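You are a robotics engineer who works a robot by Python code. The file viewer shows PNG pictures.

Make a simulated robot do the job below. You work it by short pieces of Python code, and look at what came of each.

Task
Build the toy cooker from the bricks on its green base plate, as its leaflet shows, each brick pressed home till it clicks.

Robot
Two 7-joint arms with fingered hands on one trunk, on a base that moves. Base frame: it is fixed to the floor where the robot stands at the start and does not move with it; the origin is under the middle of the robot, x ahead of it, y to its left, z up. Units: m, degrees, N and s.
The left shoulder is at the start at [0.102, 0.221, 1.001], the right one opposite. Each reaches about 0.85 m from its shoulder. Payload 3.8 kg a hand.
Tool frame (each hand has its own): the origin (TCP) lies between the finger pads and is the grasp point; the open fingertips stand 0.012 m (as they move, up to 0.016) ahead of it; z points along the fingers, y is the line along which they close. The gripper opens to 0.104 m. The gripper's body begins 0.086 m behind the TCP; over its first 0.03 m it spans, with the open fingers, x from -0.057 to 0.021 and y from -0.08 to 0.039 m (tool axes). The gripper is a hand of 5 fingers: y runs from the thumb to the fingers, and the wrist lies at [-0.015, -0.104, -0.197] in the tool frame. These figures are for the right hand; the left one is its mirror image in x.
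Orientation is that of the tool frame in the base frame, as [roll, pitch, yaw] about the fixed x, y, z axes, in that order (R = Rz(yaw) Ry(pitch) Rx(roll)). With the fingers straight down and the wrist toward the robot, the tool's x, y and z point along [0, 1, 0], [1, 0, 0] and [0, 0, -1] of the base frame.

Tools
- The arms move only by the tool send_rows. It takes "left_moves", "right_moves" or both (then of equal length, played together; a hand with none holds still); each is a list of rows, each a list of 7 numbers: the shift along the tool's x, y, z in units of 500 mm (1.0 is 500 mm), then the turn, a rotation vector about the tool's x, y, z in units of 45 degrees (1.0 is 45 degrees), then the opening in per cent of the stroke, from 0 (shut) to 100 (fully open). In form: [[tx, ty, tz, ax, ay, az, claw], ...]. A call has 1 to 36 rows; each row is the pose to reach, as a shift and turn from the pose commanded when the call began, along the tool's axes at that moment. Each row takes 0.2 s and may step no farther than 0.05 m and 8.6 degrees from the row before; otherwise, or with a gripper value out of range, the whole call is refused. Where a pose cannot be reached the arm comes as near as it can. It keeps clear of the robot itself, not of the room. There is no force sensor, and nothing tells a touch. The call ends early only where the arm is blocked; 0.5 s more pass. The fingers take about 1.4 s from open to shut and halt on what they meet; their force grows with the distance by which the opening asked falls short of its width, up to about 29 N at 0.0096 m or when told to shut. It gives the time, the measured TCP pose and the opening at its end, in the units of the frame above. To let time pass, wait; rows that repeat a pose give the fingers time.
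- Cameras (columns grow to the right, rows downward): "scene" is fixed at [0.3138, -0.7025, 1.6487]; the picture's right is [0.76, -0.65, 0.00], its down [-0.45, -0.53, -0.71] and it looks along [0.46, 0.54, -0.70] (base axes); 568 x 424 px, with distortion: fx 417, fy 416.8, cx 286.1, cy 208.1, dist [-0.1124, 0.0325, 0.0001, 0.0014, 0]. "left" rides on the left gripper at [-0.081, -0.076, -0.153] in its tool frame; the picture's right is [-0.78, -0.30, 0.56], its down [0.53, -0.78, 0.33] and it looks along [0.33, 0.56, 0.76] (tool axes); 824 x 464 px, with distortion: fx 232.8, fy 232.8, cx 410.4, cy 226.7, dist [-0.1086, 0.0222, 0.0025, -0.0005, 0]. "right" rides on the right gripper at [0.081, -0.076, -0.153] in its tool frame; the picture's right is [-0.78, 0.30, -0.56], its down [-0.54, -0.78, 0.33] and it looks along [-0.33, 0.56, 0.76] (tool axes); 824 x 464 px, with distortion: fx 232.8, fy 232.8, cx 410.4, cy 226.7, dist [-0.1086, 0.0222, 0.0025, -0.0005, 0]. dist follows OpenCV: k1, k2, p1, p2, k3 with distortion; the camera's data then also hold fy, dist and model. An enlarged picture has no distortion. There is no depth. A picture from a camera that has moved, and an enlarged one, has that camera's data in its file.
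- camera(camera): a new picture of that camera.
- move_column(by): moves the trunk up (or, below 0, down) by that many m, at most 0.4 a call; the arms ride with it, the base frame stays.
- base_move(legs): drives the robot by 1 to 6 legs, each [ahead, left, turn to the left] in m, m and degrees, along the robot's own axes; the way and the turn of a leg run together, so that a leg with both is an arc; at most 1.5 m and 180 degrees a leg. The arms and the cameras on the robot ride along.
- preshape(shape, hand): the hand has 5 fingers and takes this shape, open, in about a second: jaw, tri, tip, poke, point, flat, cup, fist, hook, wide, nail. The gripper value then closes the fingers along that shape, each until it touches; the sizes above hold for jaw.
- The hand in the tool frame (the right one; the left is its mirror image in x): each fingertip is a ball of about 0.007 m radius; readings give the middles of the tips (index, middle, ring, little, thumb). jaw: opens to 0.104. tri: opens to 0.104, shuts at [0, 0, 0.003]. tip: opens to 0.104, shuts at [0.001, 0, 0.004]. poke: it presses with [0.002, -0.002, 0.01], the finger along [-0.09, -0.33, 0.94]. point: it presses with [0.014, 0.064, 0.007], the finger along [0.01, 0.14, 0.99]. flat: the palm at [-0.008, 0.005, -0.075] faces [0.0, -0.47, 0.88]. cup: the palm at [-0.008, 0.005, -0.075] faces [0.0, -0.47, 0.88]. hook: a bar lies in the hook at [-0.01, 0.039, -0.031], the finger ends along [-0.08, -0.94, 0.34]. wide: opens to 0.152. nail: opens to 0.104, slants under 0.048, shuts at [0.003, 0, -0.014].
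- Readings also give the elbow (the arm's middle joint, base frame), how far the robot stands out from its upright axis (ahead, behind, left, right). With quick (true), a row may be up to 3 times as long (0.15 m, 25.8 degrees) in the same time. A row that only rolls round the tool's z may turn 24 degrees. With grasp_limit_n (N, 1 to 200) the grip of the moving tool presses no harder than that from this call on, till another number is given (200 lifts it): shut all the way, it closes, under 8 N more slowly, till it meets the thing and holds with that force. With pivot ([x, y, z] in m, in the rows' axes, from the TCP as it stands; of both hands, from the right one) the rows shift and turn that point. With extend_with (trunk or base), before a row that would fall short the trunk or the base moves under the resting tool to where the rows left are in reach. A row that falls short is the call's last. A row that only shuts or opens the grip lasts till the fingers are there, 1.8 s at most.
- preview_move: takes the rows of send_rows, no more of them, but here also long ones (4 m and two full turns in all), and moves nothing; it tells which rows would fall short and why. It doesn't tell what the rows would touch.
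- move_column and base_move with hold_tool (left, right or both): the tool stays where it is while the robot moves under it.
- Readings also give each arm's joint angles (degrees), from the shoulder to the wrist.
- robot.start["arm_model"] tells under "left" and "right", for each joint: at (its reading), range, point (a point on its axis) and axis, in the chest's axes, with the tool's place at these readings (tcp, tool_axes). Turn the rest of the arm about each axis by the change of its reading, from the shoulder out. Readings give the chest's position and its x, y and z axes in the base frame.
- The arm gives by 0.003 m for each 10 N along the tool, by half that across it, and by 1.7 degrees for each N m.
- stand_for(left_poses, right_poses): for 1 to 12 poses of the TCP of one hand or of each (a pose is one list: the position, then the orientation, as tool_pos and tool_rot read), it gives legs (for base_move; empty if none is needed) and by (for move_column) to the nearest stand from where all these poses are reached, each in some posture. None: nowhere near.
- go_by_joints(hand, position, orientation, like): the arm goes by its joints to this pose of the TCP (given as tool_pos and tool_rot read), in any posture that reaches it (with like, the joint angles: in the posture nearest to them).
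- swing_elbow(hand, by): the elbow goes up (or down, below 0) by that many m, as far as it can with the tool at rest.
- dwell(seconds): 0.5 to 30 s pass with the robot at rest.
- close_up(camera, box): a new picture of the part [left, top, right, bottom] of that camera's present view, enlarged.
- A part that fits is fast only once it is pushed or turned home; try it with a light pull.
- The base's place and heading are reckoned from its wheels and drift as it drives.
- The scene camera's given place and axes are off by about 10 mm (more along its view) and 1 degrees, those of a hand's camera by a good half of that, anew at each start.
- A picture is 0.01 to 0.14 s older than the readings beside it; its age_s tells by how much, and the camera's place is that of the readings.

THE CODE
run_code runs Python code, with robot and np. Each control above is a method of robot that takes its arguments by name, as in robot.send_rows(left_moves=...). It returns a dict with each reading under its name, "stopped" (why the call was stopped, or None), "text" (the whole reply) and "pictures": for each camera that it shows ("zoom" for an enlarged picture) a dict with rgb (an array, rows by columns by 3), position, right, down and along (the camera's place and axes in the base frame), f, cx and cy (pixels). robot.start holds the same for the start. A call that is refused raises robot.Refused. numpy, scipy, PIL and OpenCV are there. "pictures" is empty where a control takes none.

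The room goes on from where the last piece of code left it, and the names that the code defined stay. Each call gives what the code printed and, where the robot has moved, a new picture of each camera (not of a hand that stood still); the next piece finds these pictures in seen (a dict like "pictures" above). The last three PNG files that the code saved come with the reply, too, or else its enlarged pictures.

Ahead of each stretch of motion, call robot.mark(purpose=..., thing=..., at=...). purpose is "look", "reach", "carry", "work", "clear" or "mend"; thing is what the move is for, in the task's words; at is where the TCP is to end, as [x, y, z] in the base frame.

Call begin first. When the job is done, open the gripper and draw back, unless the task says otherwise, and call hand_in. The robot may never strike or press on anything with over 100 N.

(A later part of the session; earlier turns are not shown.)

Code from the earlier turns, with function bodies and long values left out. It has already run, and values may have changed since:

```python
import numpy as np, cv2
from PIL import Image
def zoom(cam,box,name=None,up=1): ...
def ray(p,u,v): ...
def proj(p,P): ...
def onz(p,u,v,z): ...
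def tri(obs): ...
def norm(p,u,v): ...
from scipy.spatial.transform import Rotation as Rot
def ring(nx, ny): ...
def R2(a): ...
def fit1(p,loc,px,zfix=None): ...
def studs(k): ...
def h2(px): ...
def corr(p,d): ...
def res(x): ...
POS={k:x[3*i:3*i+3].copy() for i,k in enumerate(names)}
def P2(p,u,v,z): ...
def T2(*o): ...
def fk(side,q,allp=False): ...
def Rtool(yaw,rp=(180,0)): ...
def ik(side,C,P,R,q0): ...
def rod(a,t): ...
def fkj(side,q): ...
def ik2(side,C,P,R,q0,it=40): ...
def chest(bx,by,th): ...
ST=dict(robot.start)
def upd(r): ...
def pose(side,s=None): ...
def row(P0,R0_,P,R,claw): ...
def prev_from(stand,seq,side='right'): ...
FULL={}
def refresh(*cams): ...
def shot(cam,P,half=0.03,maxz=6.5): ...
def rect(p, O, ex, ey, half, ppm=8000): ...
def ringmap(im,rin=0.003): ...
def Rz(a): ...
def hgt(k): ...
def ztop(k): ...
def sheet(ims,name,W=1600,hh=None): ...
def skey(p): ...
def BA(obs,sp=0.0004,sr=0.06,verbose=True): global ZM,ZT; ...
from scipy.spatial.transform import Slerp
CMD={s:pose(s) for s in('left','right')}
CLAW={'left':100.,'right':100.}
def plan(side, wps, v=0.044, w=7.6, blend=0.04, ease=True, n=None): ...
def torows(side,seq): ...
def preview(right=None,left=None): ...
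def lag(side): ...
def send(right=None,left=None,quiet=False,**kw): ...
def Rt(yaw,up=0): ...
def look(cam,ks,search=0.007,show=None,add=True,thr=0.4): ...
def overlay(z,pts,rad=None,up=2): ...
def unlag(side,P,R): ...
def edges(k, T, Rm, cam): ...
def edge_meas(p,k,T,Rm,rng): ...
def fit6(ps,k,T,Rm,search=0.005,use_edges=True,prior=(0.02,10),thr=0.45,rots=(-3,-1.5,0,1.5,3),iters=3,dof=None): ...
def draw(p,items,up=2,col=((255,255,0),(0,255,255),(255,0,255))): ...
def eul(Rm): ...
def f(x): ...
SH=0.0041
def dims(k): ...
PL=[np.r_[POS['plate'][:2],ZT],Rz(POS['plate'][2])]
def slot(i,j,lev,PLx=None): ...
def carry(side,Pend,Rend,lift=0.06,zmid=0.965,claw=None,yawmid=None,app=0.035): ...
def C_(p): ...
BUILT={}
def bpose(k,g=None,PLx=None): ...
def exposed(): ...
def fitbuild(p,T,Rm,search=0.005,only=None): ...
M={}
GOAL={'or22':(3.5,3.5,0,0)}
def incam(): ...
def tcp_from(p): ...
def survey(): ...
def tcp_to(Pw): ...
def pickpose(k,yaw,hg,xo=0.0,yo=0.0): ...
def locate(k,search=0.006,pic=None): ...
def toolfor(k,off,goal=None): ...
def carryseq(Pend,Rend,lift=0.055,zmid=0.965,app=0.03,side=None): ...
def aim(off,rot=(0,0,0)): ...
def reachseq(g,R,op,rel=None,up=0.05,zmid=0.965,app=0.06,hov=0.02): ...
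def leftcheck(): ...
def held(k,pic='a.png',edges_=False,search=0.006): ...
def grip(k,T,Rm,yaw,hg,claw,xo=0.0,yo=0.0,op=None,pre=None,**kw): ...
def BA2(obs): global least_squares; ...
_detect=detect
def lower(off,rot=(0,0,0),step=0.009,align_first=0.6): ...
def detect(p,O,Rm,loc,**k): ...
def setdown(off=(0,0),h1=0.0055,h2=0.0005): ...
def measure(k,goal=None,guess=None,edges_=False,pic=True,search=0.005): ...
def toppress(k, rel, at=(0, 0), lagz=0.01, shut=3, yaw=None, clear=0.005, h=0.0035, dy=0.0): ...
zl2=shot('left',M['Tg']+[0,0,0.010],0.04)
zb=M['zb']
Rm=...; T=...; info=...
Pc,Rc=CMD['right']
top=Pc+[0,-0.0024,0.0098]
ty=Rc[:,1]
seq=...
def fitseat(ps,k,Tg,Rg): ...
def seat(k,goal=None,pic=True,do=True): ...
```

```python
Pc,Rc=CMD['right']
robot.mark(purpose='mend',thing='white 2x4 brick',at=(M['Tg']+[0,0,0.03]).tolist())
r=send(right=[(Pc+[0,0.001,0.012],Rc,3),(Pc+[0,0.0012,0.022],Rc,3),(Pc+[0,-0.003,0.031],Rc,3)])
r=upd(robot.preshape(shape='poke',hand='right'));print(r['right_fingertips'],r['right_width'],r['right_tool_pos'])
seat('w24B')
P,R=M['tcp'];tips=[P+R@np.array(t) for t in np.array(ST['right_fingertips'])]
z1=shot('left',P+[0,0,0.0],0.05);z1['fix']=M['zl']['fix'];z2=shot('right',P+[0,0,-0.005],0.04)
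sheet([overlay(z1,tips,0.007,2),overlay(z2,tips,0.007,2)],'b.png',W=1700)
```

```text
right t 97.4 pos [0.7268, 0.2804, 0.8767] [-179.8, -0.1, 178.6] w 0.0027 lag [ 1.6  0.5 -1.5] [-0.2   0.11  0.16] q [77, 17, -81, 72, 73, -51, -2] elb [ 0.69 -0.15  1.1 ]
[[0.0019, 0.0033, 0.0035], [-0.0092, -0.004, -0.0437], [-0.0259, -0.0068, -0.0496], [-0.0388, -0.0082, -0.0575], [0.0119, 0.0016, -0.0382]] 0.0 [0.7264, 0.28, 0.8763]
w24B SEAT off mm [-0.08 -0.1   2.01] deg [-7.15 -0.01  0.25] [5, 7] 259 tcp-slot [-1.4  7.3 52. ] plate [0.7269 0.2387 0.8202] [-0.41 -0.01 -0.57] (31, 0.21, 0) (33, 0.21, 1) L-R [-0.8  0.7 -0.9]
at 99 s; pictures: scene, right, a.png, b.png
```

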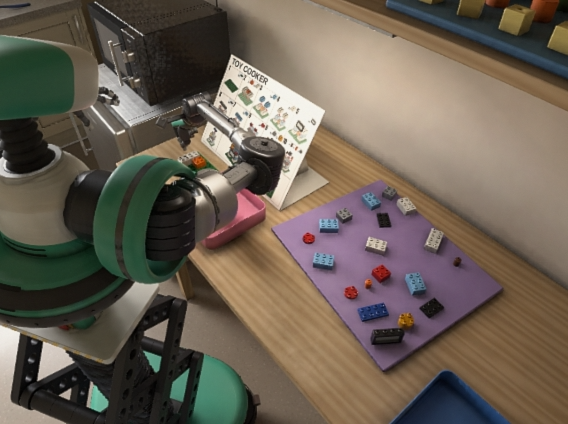

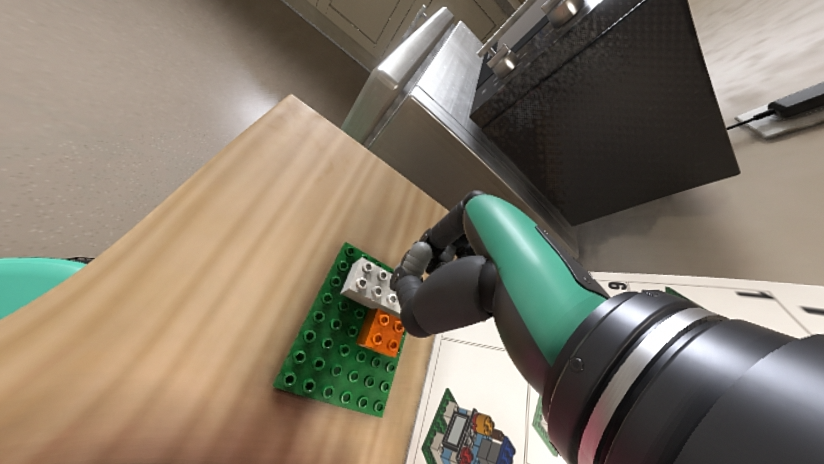

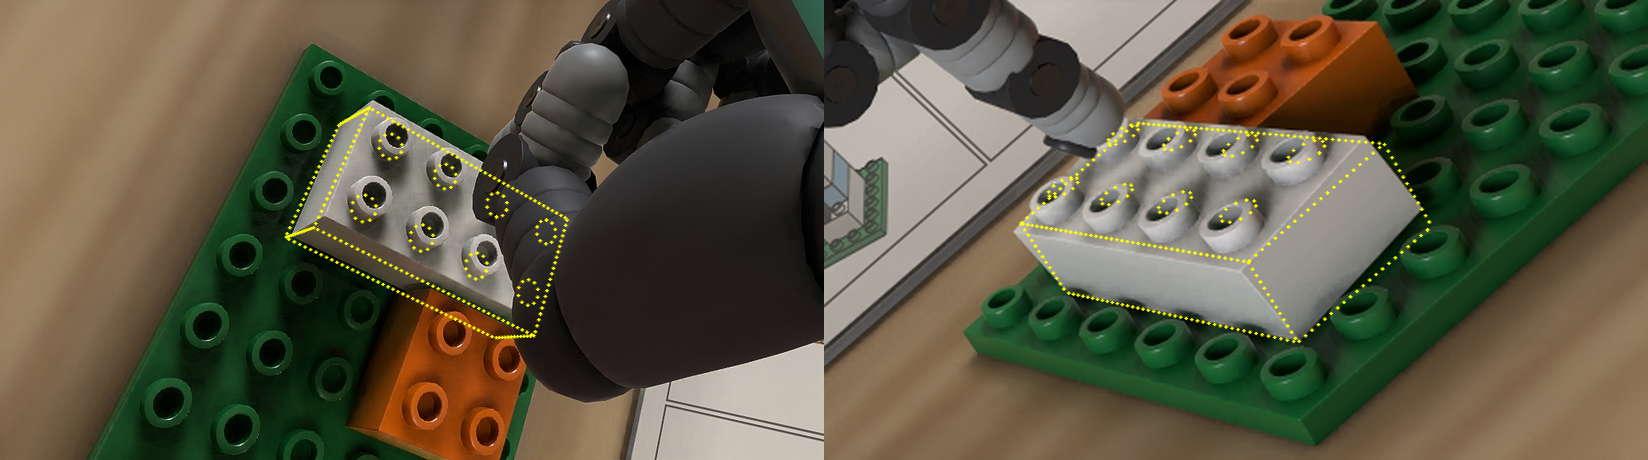

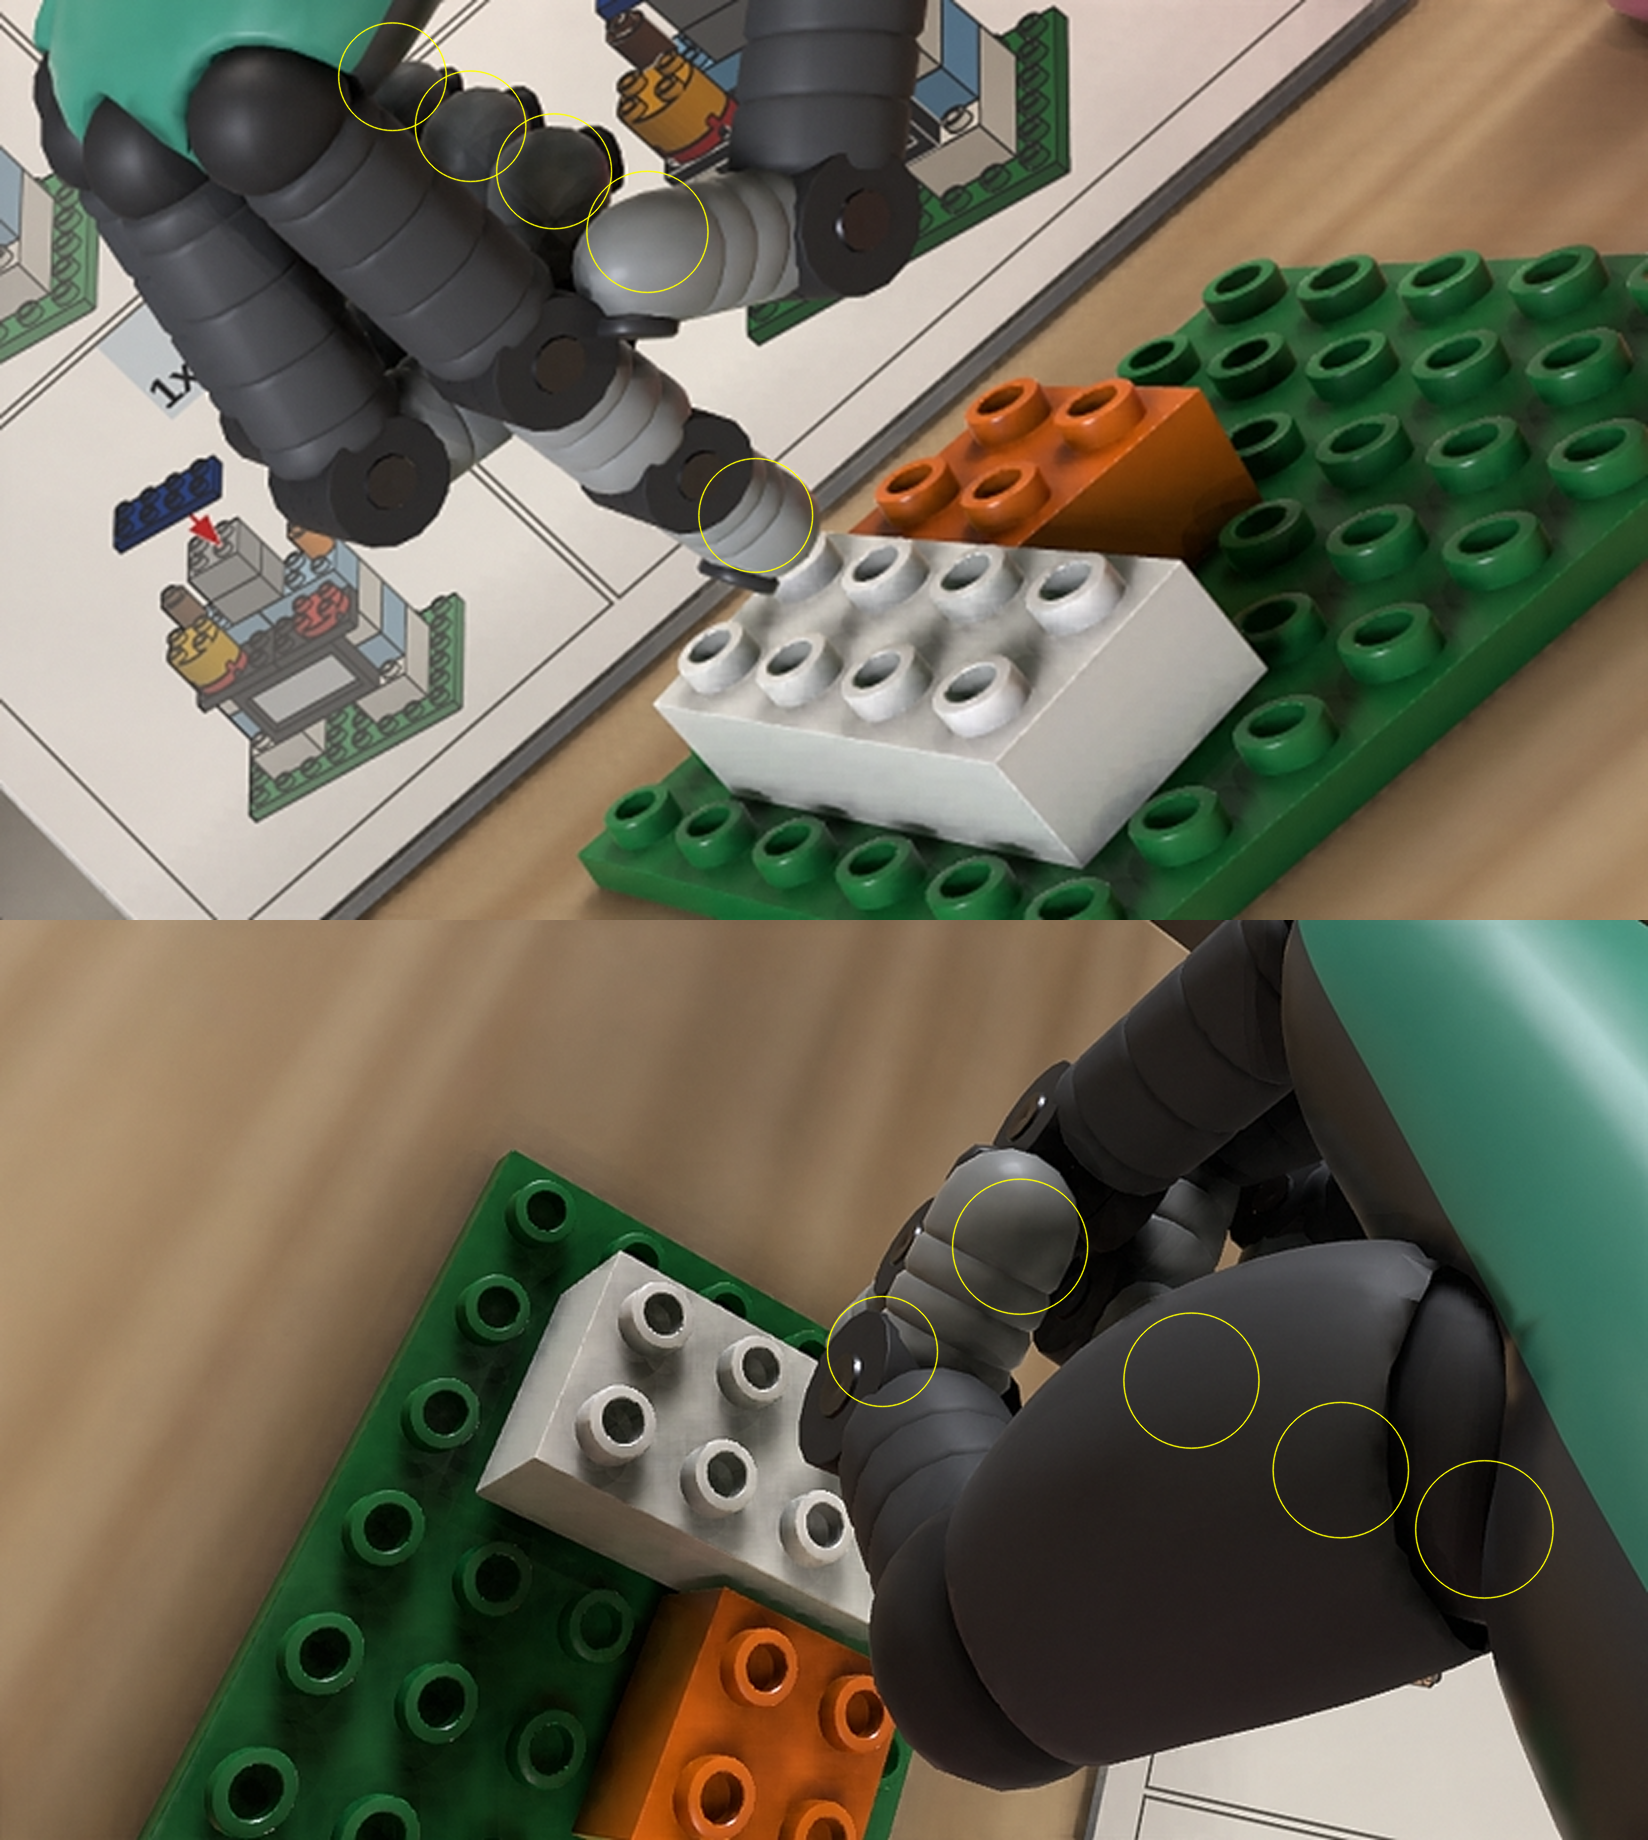

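```python
PKP=np.array([0.0019,0.0045,0.0115])
def poke(k,at=(0,0),lagz=0.012,h=0.0035,comp=0.25,clear=0.007,Rl=None,pre=None):
    Pc,Rc=CMD['right'];Pw,Rw=M['tcp'];Rp=M['Rp'];Rl=Rc if Rl is None else Rl;c=CLAW['right']
    top=tcp_to(M['Tg']+Rp@[at[0],at[1],0]+[0,0,hgt(k)]-Rl@PKP);ty=Rl[:,1]*[1,1,0]
    up=top+[0,0,h+SH+clear*.5]
    seq=(pre or [])+[(np.r_[up[:2],max(up[2]+0.002,(Pc[2]+up[2])/2)] if pre is None else up+[0,0,.003],Rl,c),(top+[0,0,h+0.001],Rl,c),(top+[0,0,-lagz*.35]-ty*comp*lagz*.45,Rl,c),(top+[0,0,-lagz]-ty*comp*lagz,Rl,c)]
    M['unload']=(top+[0,0,0.0],Rl)
    return send(right=seq)
robot.mark(purpose='work',thing='white 2x4 brick',at=(M['Tg']+[0,0,0.03]).tolist())
r=poke('w24B',at=(0,0.0012),h=0.002);print(r['right_fingertips'])
seat('w24B')
```

```text
right t 100.3 pos [0.7286, 0.2682, 0.856] [179.5, -0.1, 178.6] w 0.0 lag [ 0.3  2.3 11. ] [0.5  0.09 0.16] q [74, 18, -81, 72, 72, -48, -3] elb [ 0.7  -0.16  1.09]
[[0.003, -0.0041, 0.002], [-0.009, -0.004, -0.0463], [-0.0251, -0.0071, -0.0549], [-0.037, -0.0084, -0.0612], [0.006, -0.0031, -0.0407]]
w24B SEAT off mm [ 0.03 -0.05  0.4 ] deg [ 0.73 -0.28  0.18] [4, 3] 236 tcp-slot [ 2.7 -2.5 29.4] plate [0.7269 0.2388 0.819 ] [-0.23 -0.06 -0.65] (30, 0.21, 0) (32, 0.23, 1) L-R [-1.2 -1.3  1.5]
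at 100 s; pictures: scene, right, a.png
```

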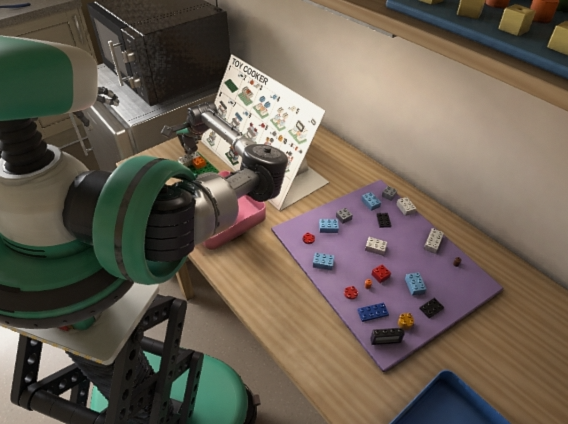

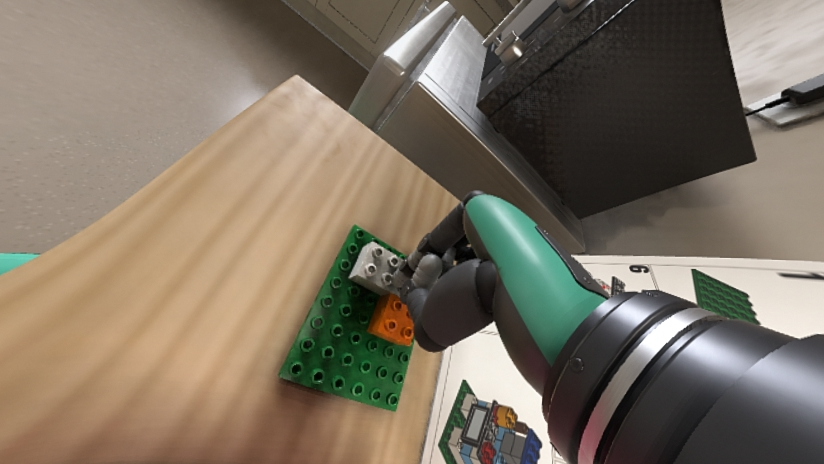

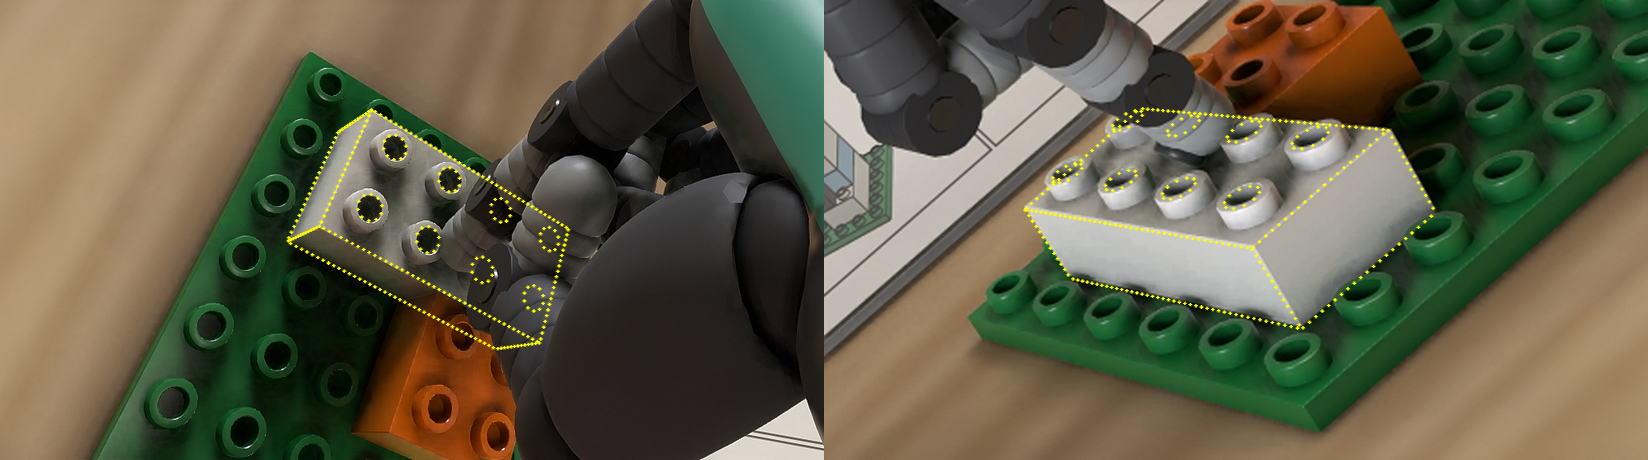

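```python
def allstuds(p,Tp,Rp,extra=()):
    out=[]
    items=[('plate',None)]+[(k,BUILT[k]) for k in BUILT]+[(k,GOAL[k]) for k in extra]
    for k,g in items:
        if g is None: T,Rm=Tp,Rp
        else: T,Rm=bpose(k,g,(Tp,Rp))
        O=T+Rm[:,2]*(hgt(k)+SH)
        l,px,sc=_detect(p,O,Rm,studs(k),search=0.0003,thr=0.6,fine=0.001)
        if len(l):
            X=np.array([ray(C_(p),u,v)[0]+ray(C_(p),u,v)[1]*((O-ray(C_(p),u,v)[0])@Rm[:,2])/(ray(C_(p),u,v)[1]@Rm[:,2]) for u,v in px])
            out.append((k,l,(X-O)@Rm[:,:2]-l,sc))
    return out
for nm,p in(('R',M['zp']),('L',M['zl'])):
    T,Rm,i=fitbuild(p,M['Tp'],M['Rp'],only=[0]);print(nm,np.round(T,4),eul(Rm),i)
    for k,l,d,sc in allstuds(p,T,Rm,['w24B']):
        print('  ',k,len(l),np.round(np.median(d,0)*1e3,2),np.round(d.std(0)*1e3,2), (np.round(np.c_[l,d]*1e3,2).tolist() if k!='plate' else ''))
```

```text
R [0.7269 0.2388 0.819 ] [-0.35 -0.02 -0.65] (27, 0.19, 0)
   plate 27 [0.   0.01] [0.05 0.1 ] 
   or22 3 [-0.02 -0.19] [0.11 0.1 ] [[-8.0, 8.0, 0.21, -0.32], [8.0, -8.0, -0.02, -0.19], [-8.0, -8.0, -0.04, -0.08]]
   w24B 4 [-0.02 -0.07] [0.05 0.08] [[-24.0, 8.0, -0.02, -0.05], [-8.0, 8.0, -0.0, 0.02], [-8.0, -8.0, -0.02, -0.09], [-24.0, -8.0, -0.12, -0.19]]
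L [0.7269 0.2388 0.8191] [-0.24 -0.05 -0.64] (29, 0.2, 1)
   plate 29 [0.01 0.  ] [0.06 0.1 ] 
   or22 3 [-0.07 -0.1 ] [0.1  0.05] [[-8.0, 8.0, 0.1, -0.18], [8.0, -8.0, -0.07, -0.1], [-8.0, -8.0, -0.12, -0.04]]
   w24B 1 [ 1.11 -0.83] [0. 0.] [[24.0, 8.0, 1.11, -0.83]]
at 100 s; pictures: none, as the robot has not moved
```

```python
_edges=edges
def edges(k,T,Rm,cam):
    L,Tg=_edges(k,T,Rm,cam);L=L.copy();L[L[:,2]==0,2]=0.0004;return L,Tg
BUILT['w24B']=GOAL['w24B']
def pv(seq):
    t=preview(right=seq)
    if not t.startswith('every row'): raise RuntimeError(t)
def leave(shape='tri',up=0.03):
    Pu,Ru=M['unload'];c=CLAW['right']
    robot.mark(purpose='clear',thing='toy cooker',at=(Pu+[0,0,up]).tolist())
    send(right=[(Pu,Ru,c),(Pu+[0,0,0.012],Ru,c),(Pu+[0,0,up],Ru,c)],quiet=True)
    if shape: upd(robot.preshape(shape=shape,hand='right'));CLAW['right']=100.
def reachseq(g,R,op,zmid=0.965,app=0.055,hov=0.02,up=0.012):
    P0,R0_=CMD['right'];y0=eul(R0_)[2]%360;y1=eul(R)[2];y1=y1+360 if y1<-90 else y1
    wps=[([0.765,0.03,max(zmid,P0[2]+up)],Rt(np.clip(y0+(y1-y0)*.35,85,145)),op),([0.80,-0.15,zmid],Rt(np.clip(y0+(y1-y0)*.6,75,130)),op),(g+[0,0,app],R,op),(g+[0,0,hov+0.005],R,op)]
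    wps=[(P0+[0,-0.01,max(up,0.925-P0[2])],R0_,CLAW['right']*.6+op*.4)]+wps
    return plan('right',wps)+[(g+[0,0,hov],R,op)]
def fetch(k,yaw,hg=0.013,op=48,xo=0.0,name=None,**kw):
    g,R=pickpose(k,yaw,hg,xo=xo);seq=reachseq(g,R,op,**kw)
    t=preview(right=seq)
    if not t.startswith('every row'): raise RuntimeError(t)
    robot.mark(purpose='reach',thing=name or k,at=g.tolist())
    send(right=seq);zl,Tl,Rl=leftcheck()
    return locate(k,pic='a.png')
leave()
T,Rm=fetch('w24A',POS['w24A'][2]-180,xo=0.0175,name='white 2x4 brick')
```

```text
right t 108.8 pos [1.0515, -0.4179, 0.863] [-179.8, 0.3, 20.8] w 0.05 lag [-0.3 -0.9 -1.9] [0.08 0.35 0.01] q [71, 66, -76, 51, 50, -78, 95] elb [ 0.69 -0.39  1.14]
plate by left cam [0.7246 0.2376 0.8194] [-0.05  0.04 -0.59] (41, 0.14, 8)
w24A at [ 1.0356 -0.4233  0.831 ] [  -0.18    0.16 -159.37] vs [  1.0354  -0.4232 200.7879] [5] 0.08 tcp-cmd [ 1.1  0.4 -2.1]
at 109 s; pictures: scene, right, a.png
```

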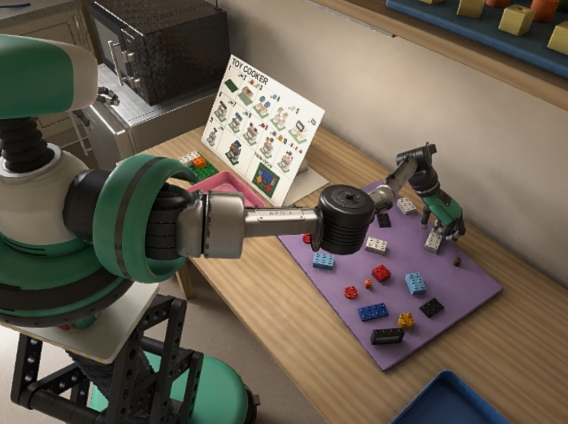

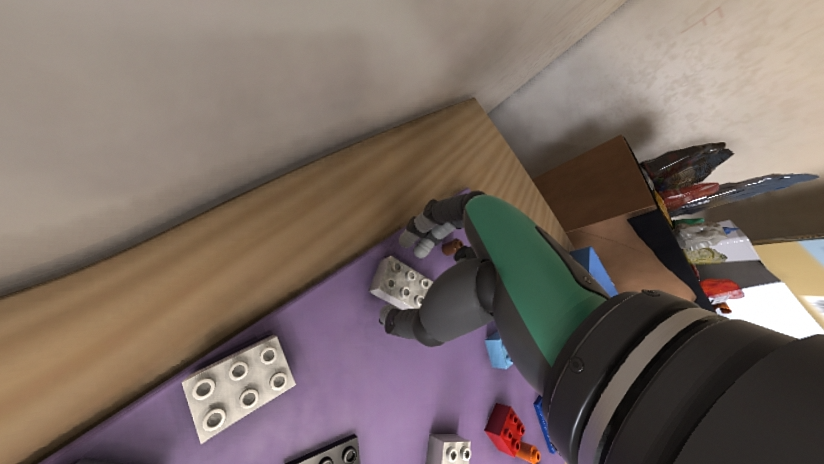

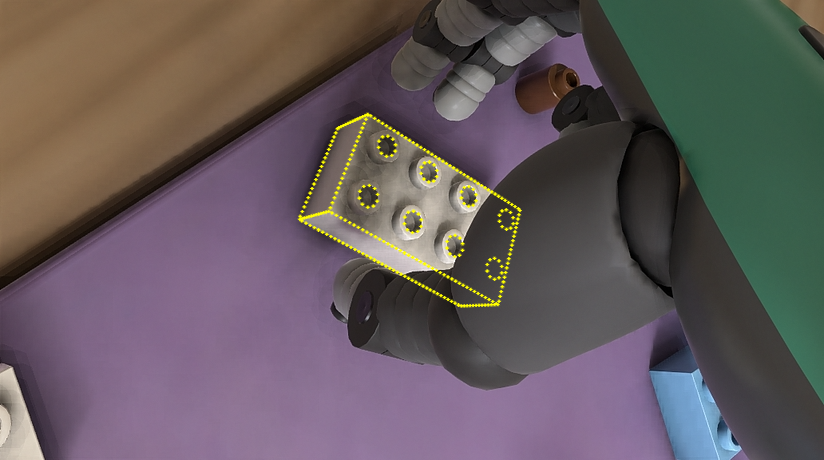

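```python
print(T,eul(Rm),CMD['right'][0],eul(CMD['right'][1]),CLAW)
refresh('right','scene','left')
Image.fromarray(FULL['right']['rgb']).save('a.png');Image.fromarray(FULL['scene']['rgb']).save('b.png');Image.fromarray(FULL['left']['rgb']).save('c.png')
```

```text
[ 1.03559448 -0.42329527  0.83103718] [  -0.18    0.16 -159.37] [ 1.0518038  -0.41697083  0.86486851] [180.     0.    20.79] {'left': 100, 'right': 48}
at 109 s; pictures: a.png, b.png, c.png
```

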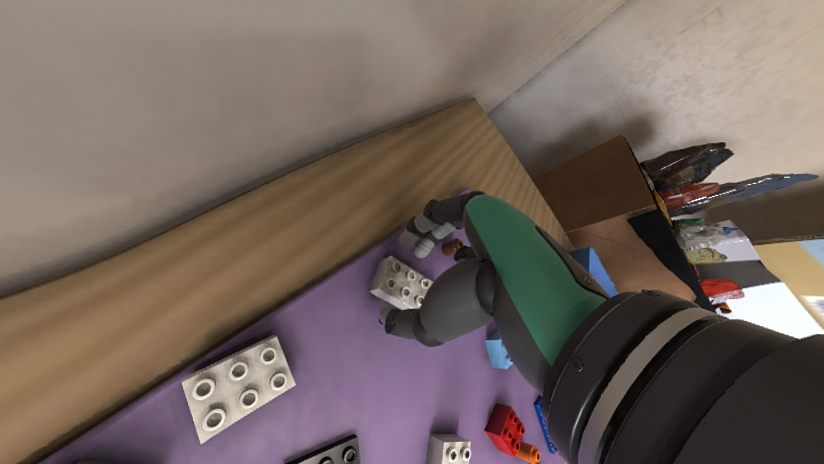

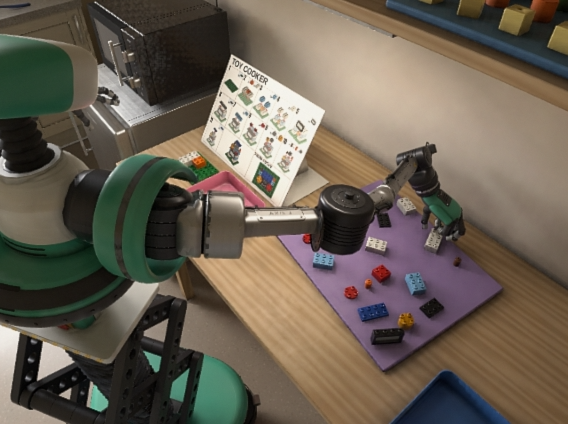

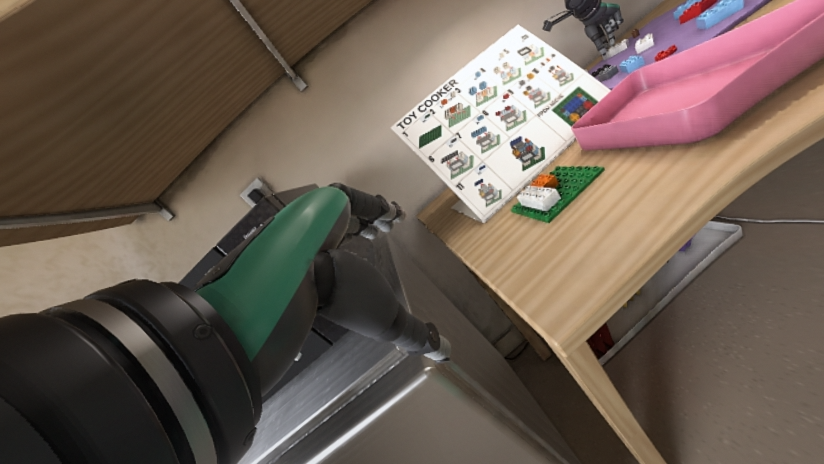

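```python
GOAL['w24A']=(5.5,2.5,0,0)
yaw=eul(Rm)[2]+180
grip('w24A',T,Rm,yaw,0.013,18,xo=0.0175,op=46)
P0,R0_=CMD['right']
robot.mark(purpose='carry',thing='white 2x4 brick',at=(slot(5.5,2.5,0)+[-0.0175,0,0.015]).tolist())
send(right=[(P0+[0,0,0.008],R0_,18),(P0+[0,0,0.022],R0_,18)])
T,Rm,info=held('w24A')
Ph,Rh=toolfor('w24A',[-0.001,-0.003,0.031]);print(Ph,eul(Rh))
```

```text
right t 110.8 pos [1.0509, -0.4184, 0.8459] [179.8, 0.1, 20.7] w 0.022 lag [ 0.  -0.8 -0.2] [-0.15  0.22 -0.01] q [69, 65, -76, 49, 50, -76, 96] elb [ 0.69 -0.39  1.13]
[[0.0092, 0.0168, 0.0035], [-0.01, 0.0177, 0.003], [-0.0249, -0.0069, -0.0603], [-0.0364, -0.0072, -0.0662], [0.0011, -0.018, 0.0019]]
w24A gripped [ 1.0349 -0.4244  0.8334] [  -2.36    0.26 -161.85] inhand [-17.4  -1.1  12.5] [4] 0.07
right t 111.7 pos [1.0501, -0.4153, 0.8686] [-179.9, 0.2, 20.9] w 0.0189 lag [-0.8  2.3  0.5] [0.1  0.42 0.19] q [71, 66, -75, 52, 49, -79, 95] elb [ 0.69 -0.39  1.13]
w24A held [ 1.0345 -0.4209  0.8524] [  -2.84    2.11 -160.33] inhand [-17.5  -1.8  15.2] [4] 0.08
[0.70736479 0.20476222 0.87157397] [ 177.2     2.48 -179.69]
at 112 s; pictures: scene, right, b.png, a.png
```

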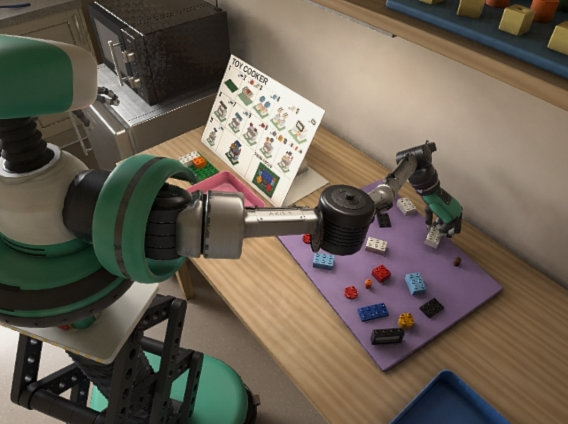

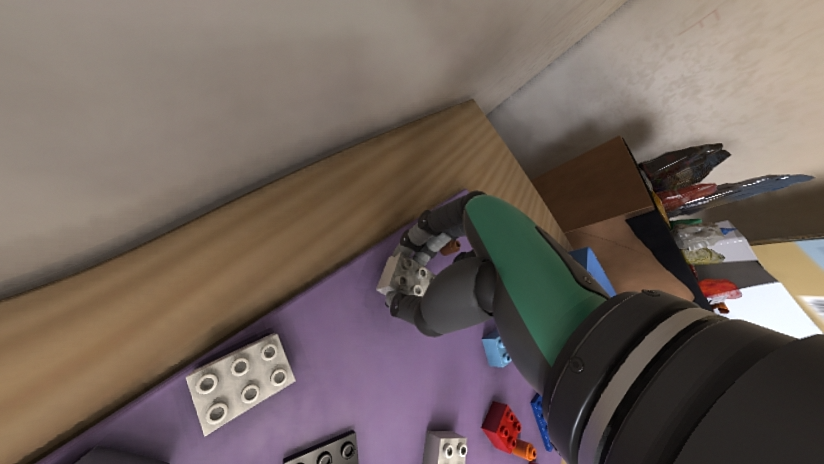

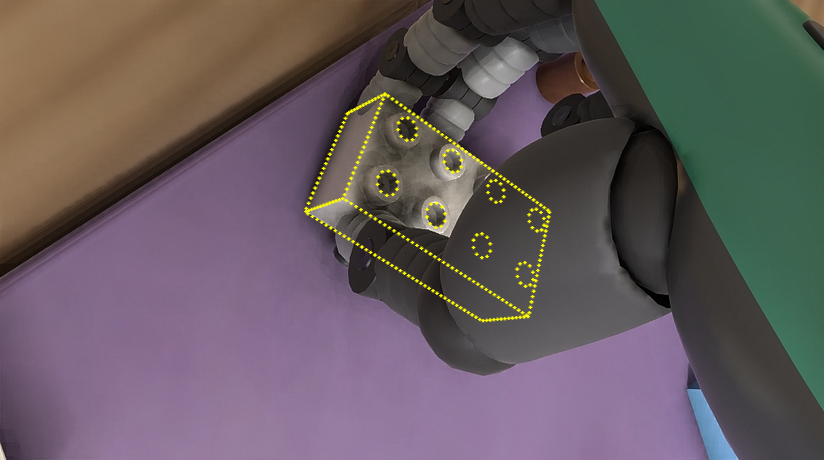

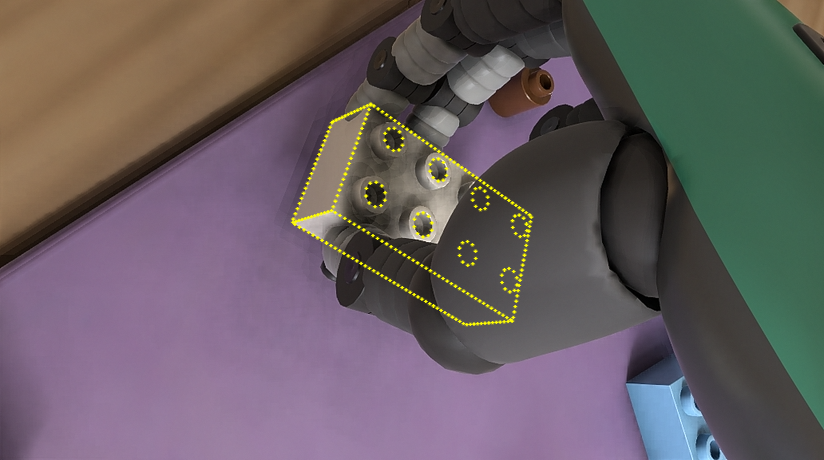

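```python
seq=carryseq(Ph,Rh,lift=0.04)[1:]
print(len(seq));pv(seq)
send(right=seq)
d,a=measure('w24A')
```

```text
25
right t 117.2 pos [0.708, 0.2051, 0.8704] [177.3, 2.4, -179.9] w 0.0186 lag [ 0.6  0.3 -1.2] [-0.1   0.08 -0.21] q [76, 34, -85, 95, 66, -46, 7] elb [ 0.72 -0.24  1.1 ]
w24A off mm [ 0.79 -2.74 29.09] deg [1.05 0.66 0.39] | inhand [-17.5  -0.9  16.6] [4, 3] 0.71 0 | plate [0.7267 0.2389 0.8187] [-0.18  0.18 -0.51] (19, 0.09, 0) (37, 0.29, 6) L-R [-2.  -1.5  0.7]
at 117 s; pictures: scene, right, a.png
```

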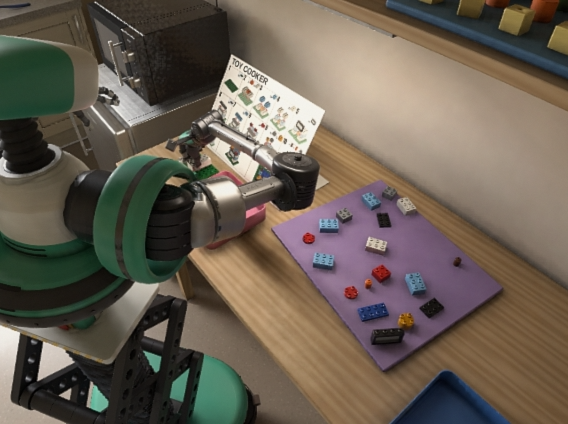

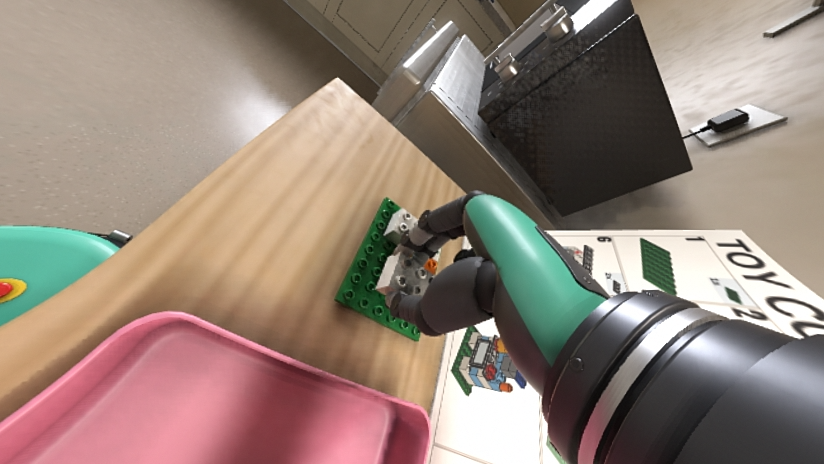

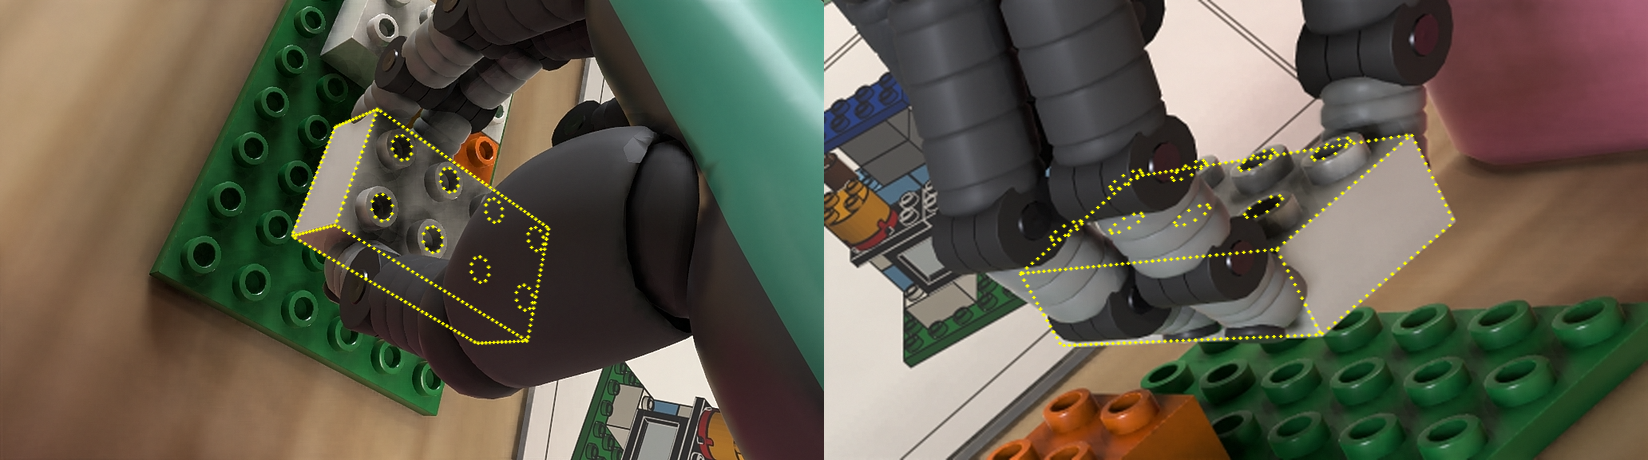

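```python
lower([-0.001,-0.0012,0.0075])
d,a=measure('w24A')
```

```text
right t 118.5 pos [0.7059, 0.205, 0.8485] [178.4, 3.1, -179.8] w 0.0194 lag [ 0.6 -1.7 -1.3] [-0.15  0.02  0.22] q [74, 33, -86, 94, 63, -45, 7] elb [ 0.71 -0.23  1.09]
w24A off mm [-0.59 -2.77  8.  ] deg [-0.96 -0.91  0.13] | inhand [-17.7  -1.4  15.9] [4, 3] 0.46 0 | plate [0.7259 0.2399 0.8197] [-0.2   0.05 -0.57] (13, 0.08, 0) (27, 0.38, 7) L-R [-1.1 -2.4 -0.4]
at 118 s; pictures: scene, right, a.png
```

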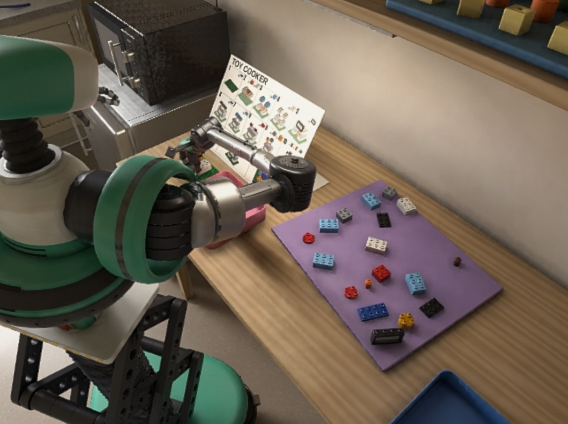

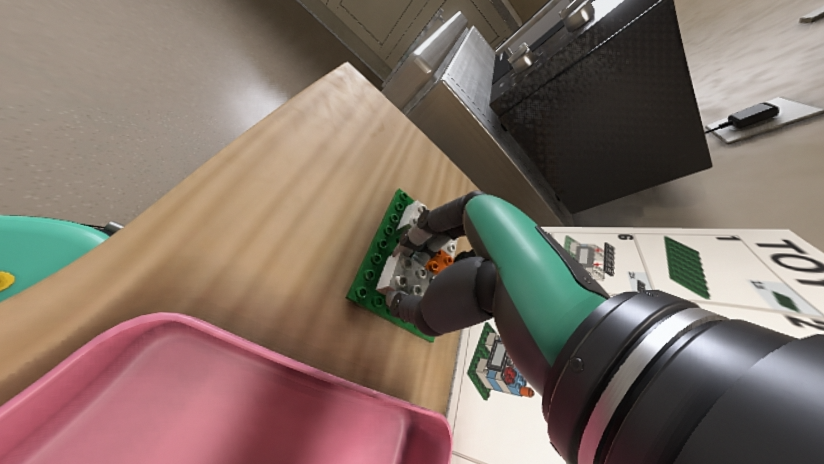

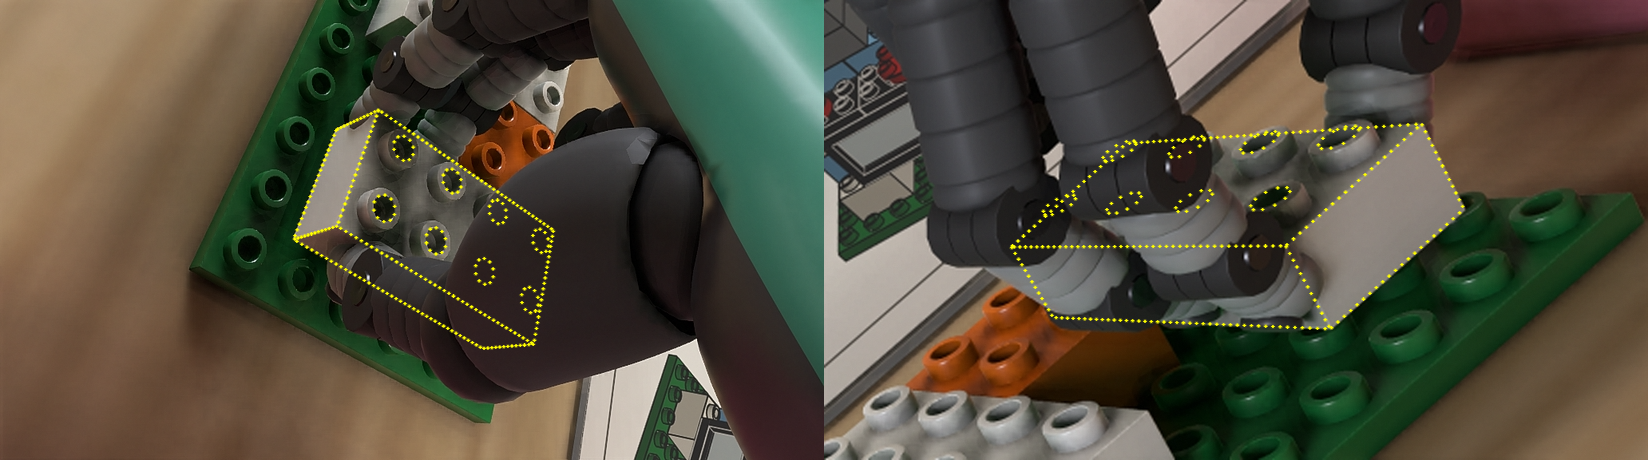

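```python
setdown(off=(0,0),h1=0.007,h2=0.001)
d,a=measure('w24A')
```

```text
right t 119.6 pos [0.7054, 0.2077, 0.8439] [177.2, 2.2, 179.9] w 0.0199 lag [-0.8 -1.5  0.8] [0.08 0.02 0.11] q [73, 32, -86, 93, 64, -44, 7] elb [ 0.71 -0.23  1.09]
w24A off mm [-1.58 -0.41  3.97] deg [ 0.05  0.02 -0.97] | inhand [-17.2  -1.6  14.5] [4, 2] 0.31 0 | plate [0.7256 0.2391 0.8199] [-0.18  0.   -0.53] (13, 0.06, 0) (25, 0.42, 8) L-R [-0.7 -1.7 -0.5]
at 120 s; pictures: scene, right, a.png
```

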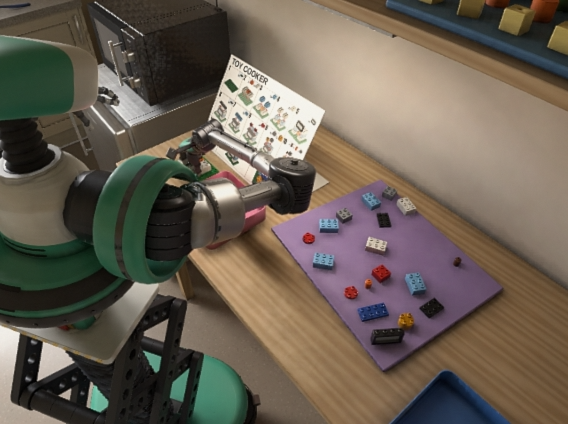

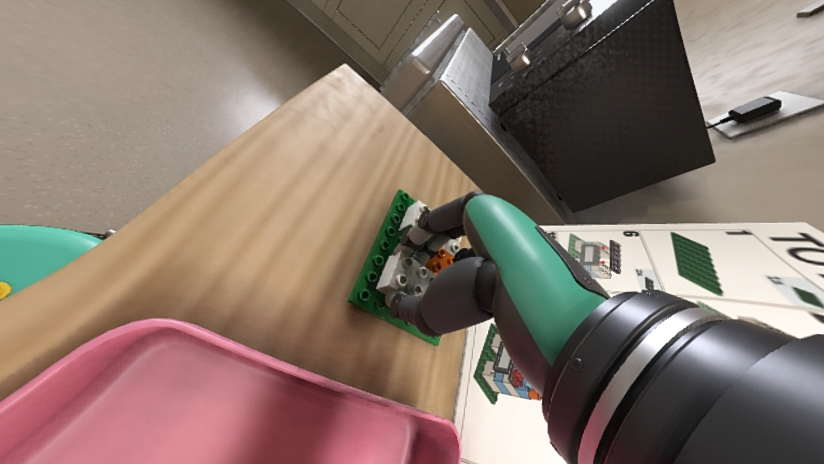

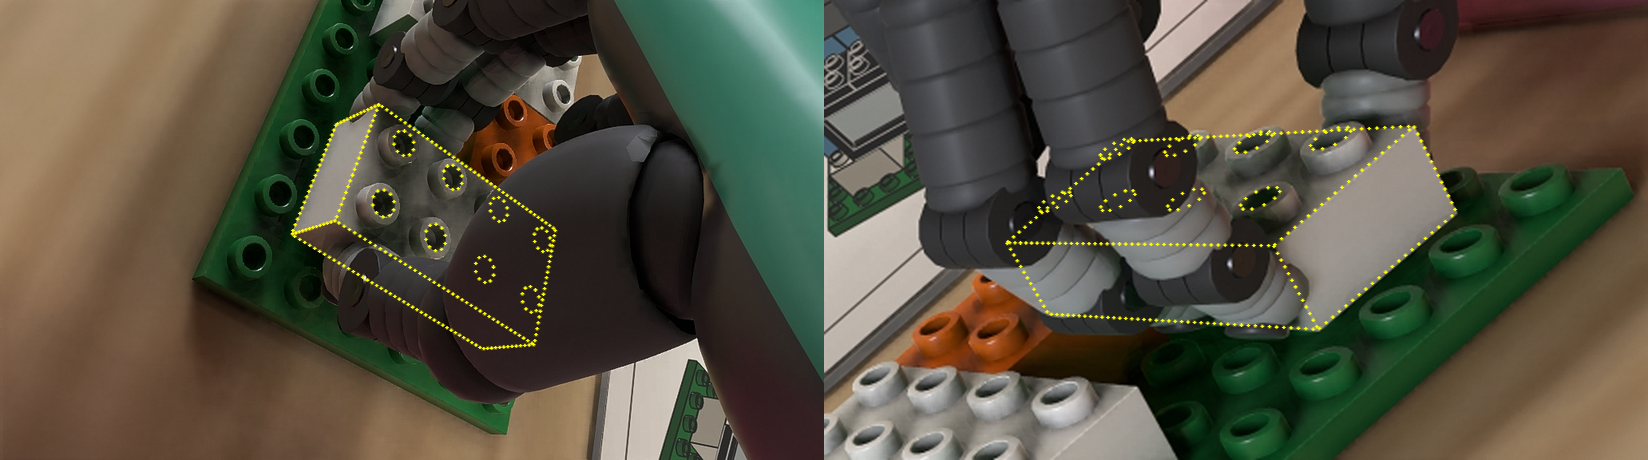

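```python
c=CLAW['right']
P1,R1=aim([0.0002,0.0001,0.0065]);P2_,R2_=aim([0.0002,0.0001,0.0035])
send(right=[(P1,R1,c),(P1*.5+P2_*.5,R1,c),(P2_,R2_,c)])
d,a=measure('w24A')
```

```text
right t 120.7 pos [0.7076, 0.2092, 0.8423] [177.3, 2.3, -179.4] w 0.0205 lag [-0.4 -0.2 -0.3] [ 0.03 -0.06 -0.17] q [73, 32, -86, 92, 65, -44, 5] elb [ 0.71 -0.23  1.08]
w24A off mm [0.47 0.25 3.75] deg [ 0.58 -0.92 -0.01] | inhand [-17.6  -1.3  13.9] [4, 3] 0.61 0 | plate [0.7266 0.2384 0.8198] [-0.34  0.02 -0.68] (15, 0.15, 0) (26, 0.4, 6) L-R [-1.5 -0.4 -0.3]
at 121 s; pictures: scene, a.png
```

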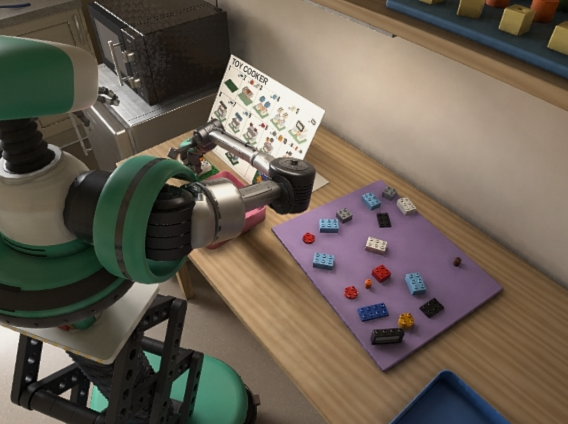

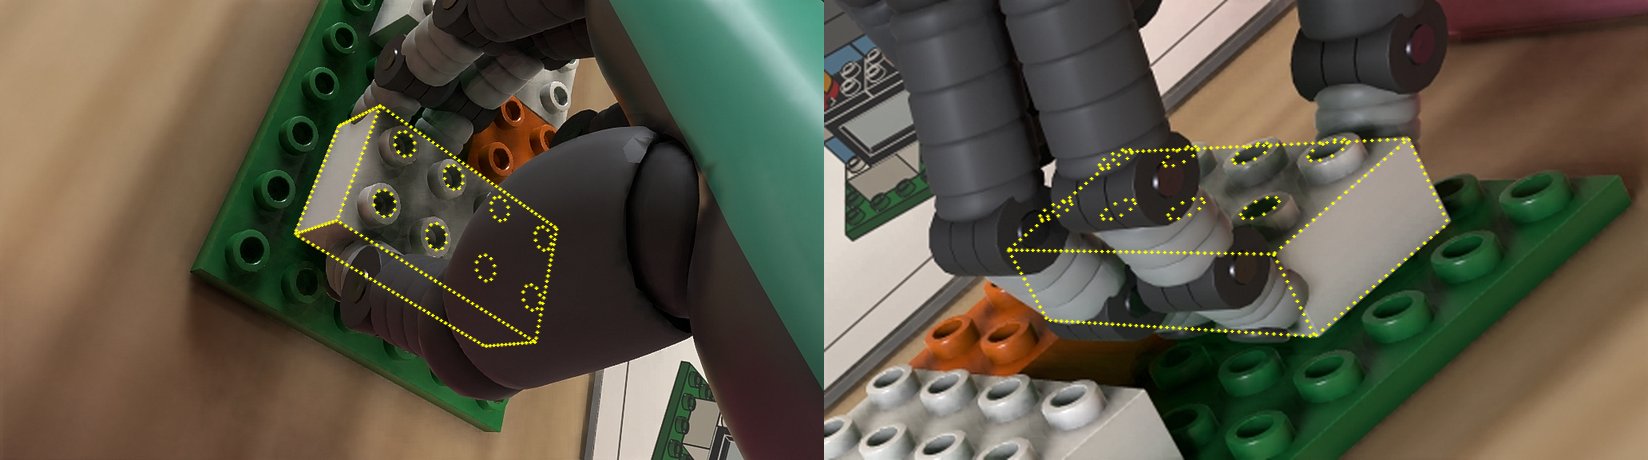

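```python
def release(k,op=40,up=0.030,at=(0,0),name=None,shape='poke',first=0.014):
    Pc,Rc=CMD['right'];Rl=Rt(eul(Rc)[2])
    top=tcp_to(M['Tg']+M['Rp']@[at[0],at[1],0]+[0,0,hgt(k)]-Rl@PKP)
    Pe=np.r_[top[:2],max(Pc[2]+up,top[2]+0.0035+SH+0.008)]
    robot.mark(purpose='work',thing=name or k,at=top.tolist())
    Rh=Slerp([0,1],Rot.from_matrix([Rc,Rl]))(0.3).as_matrix()
    send(right=[(Pc,Rc,op),(Pc+[0,0,first*.45],Rc,op),(np.r_[Pc[:2],max(Pc[2]+first,Pe[2]-0.008)],Rh,op),(Pe,Rl,op)])
    if shape: upd(robot.preshape(shape=shape,hand='right'));CLAW['right']=100.
print(PKP,SH)
release('w24A',name='white 2x4 brick')
d,a=seat('w24A')
```

```text
[0.0019 0.0045 0.0115] 0.0041
right t 122.9 pos [0.7259, 0.2043, 0.8722] [179.7, 0.0, -179.2] w 0.0432 lag [-1.7  0.1 -0.4] [0.3  0.   0.03] q [77, 33, -84, 89, 75, -48, -1] elb [ 0.72 -0.23  1.11]
w24A SEAT off mm [-0.   -0.14  3.27] deg [-1.3   0.01 -0.05] [4, 5] 185 tcp-slot [ 1.7 -3.9 45.3] plate [0.7262 0.2383 0.819 ] [-0.22  0.16 -0.64] (21, 0.19, 0) (29, 0.35, 6) L-R [-1.4 -1.1  0.5]
at 125 s; pictures: scene, right, a.png
```

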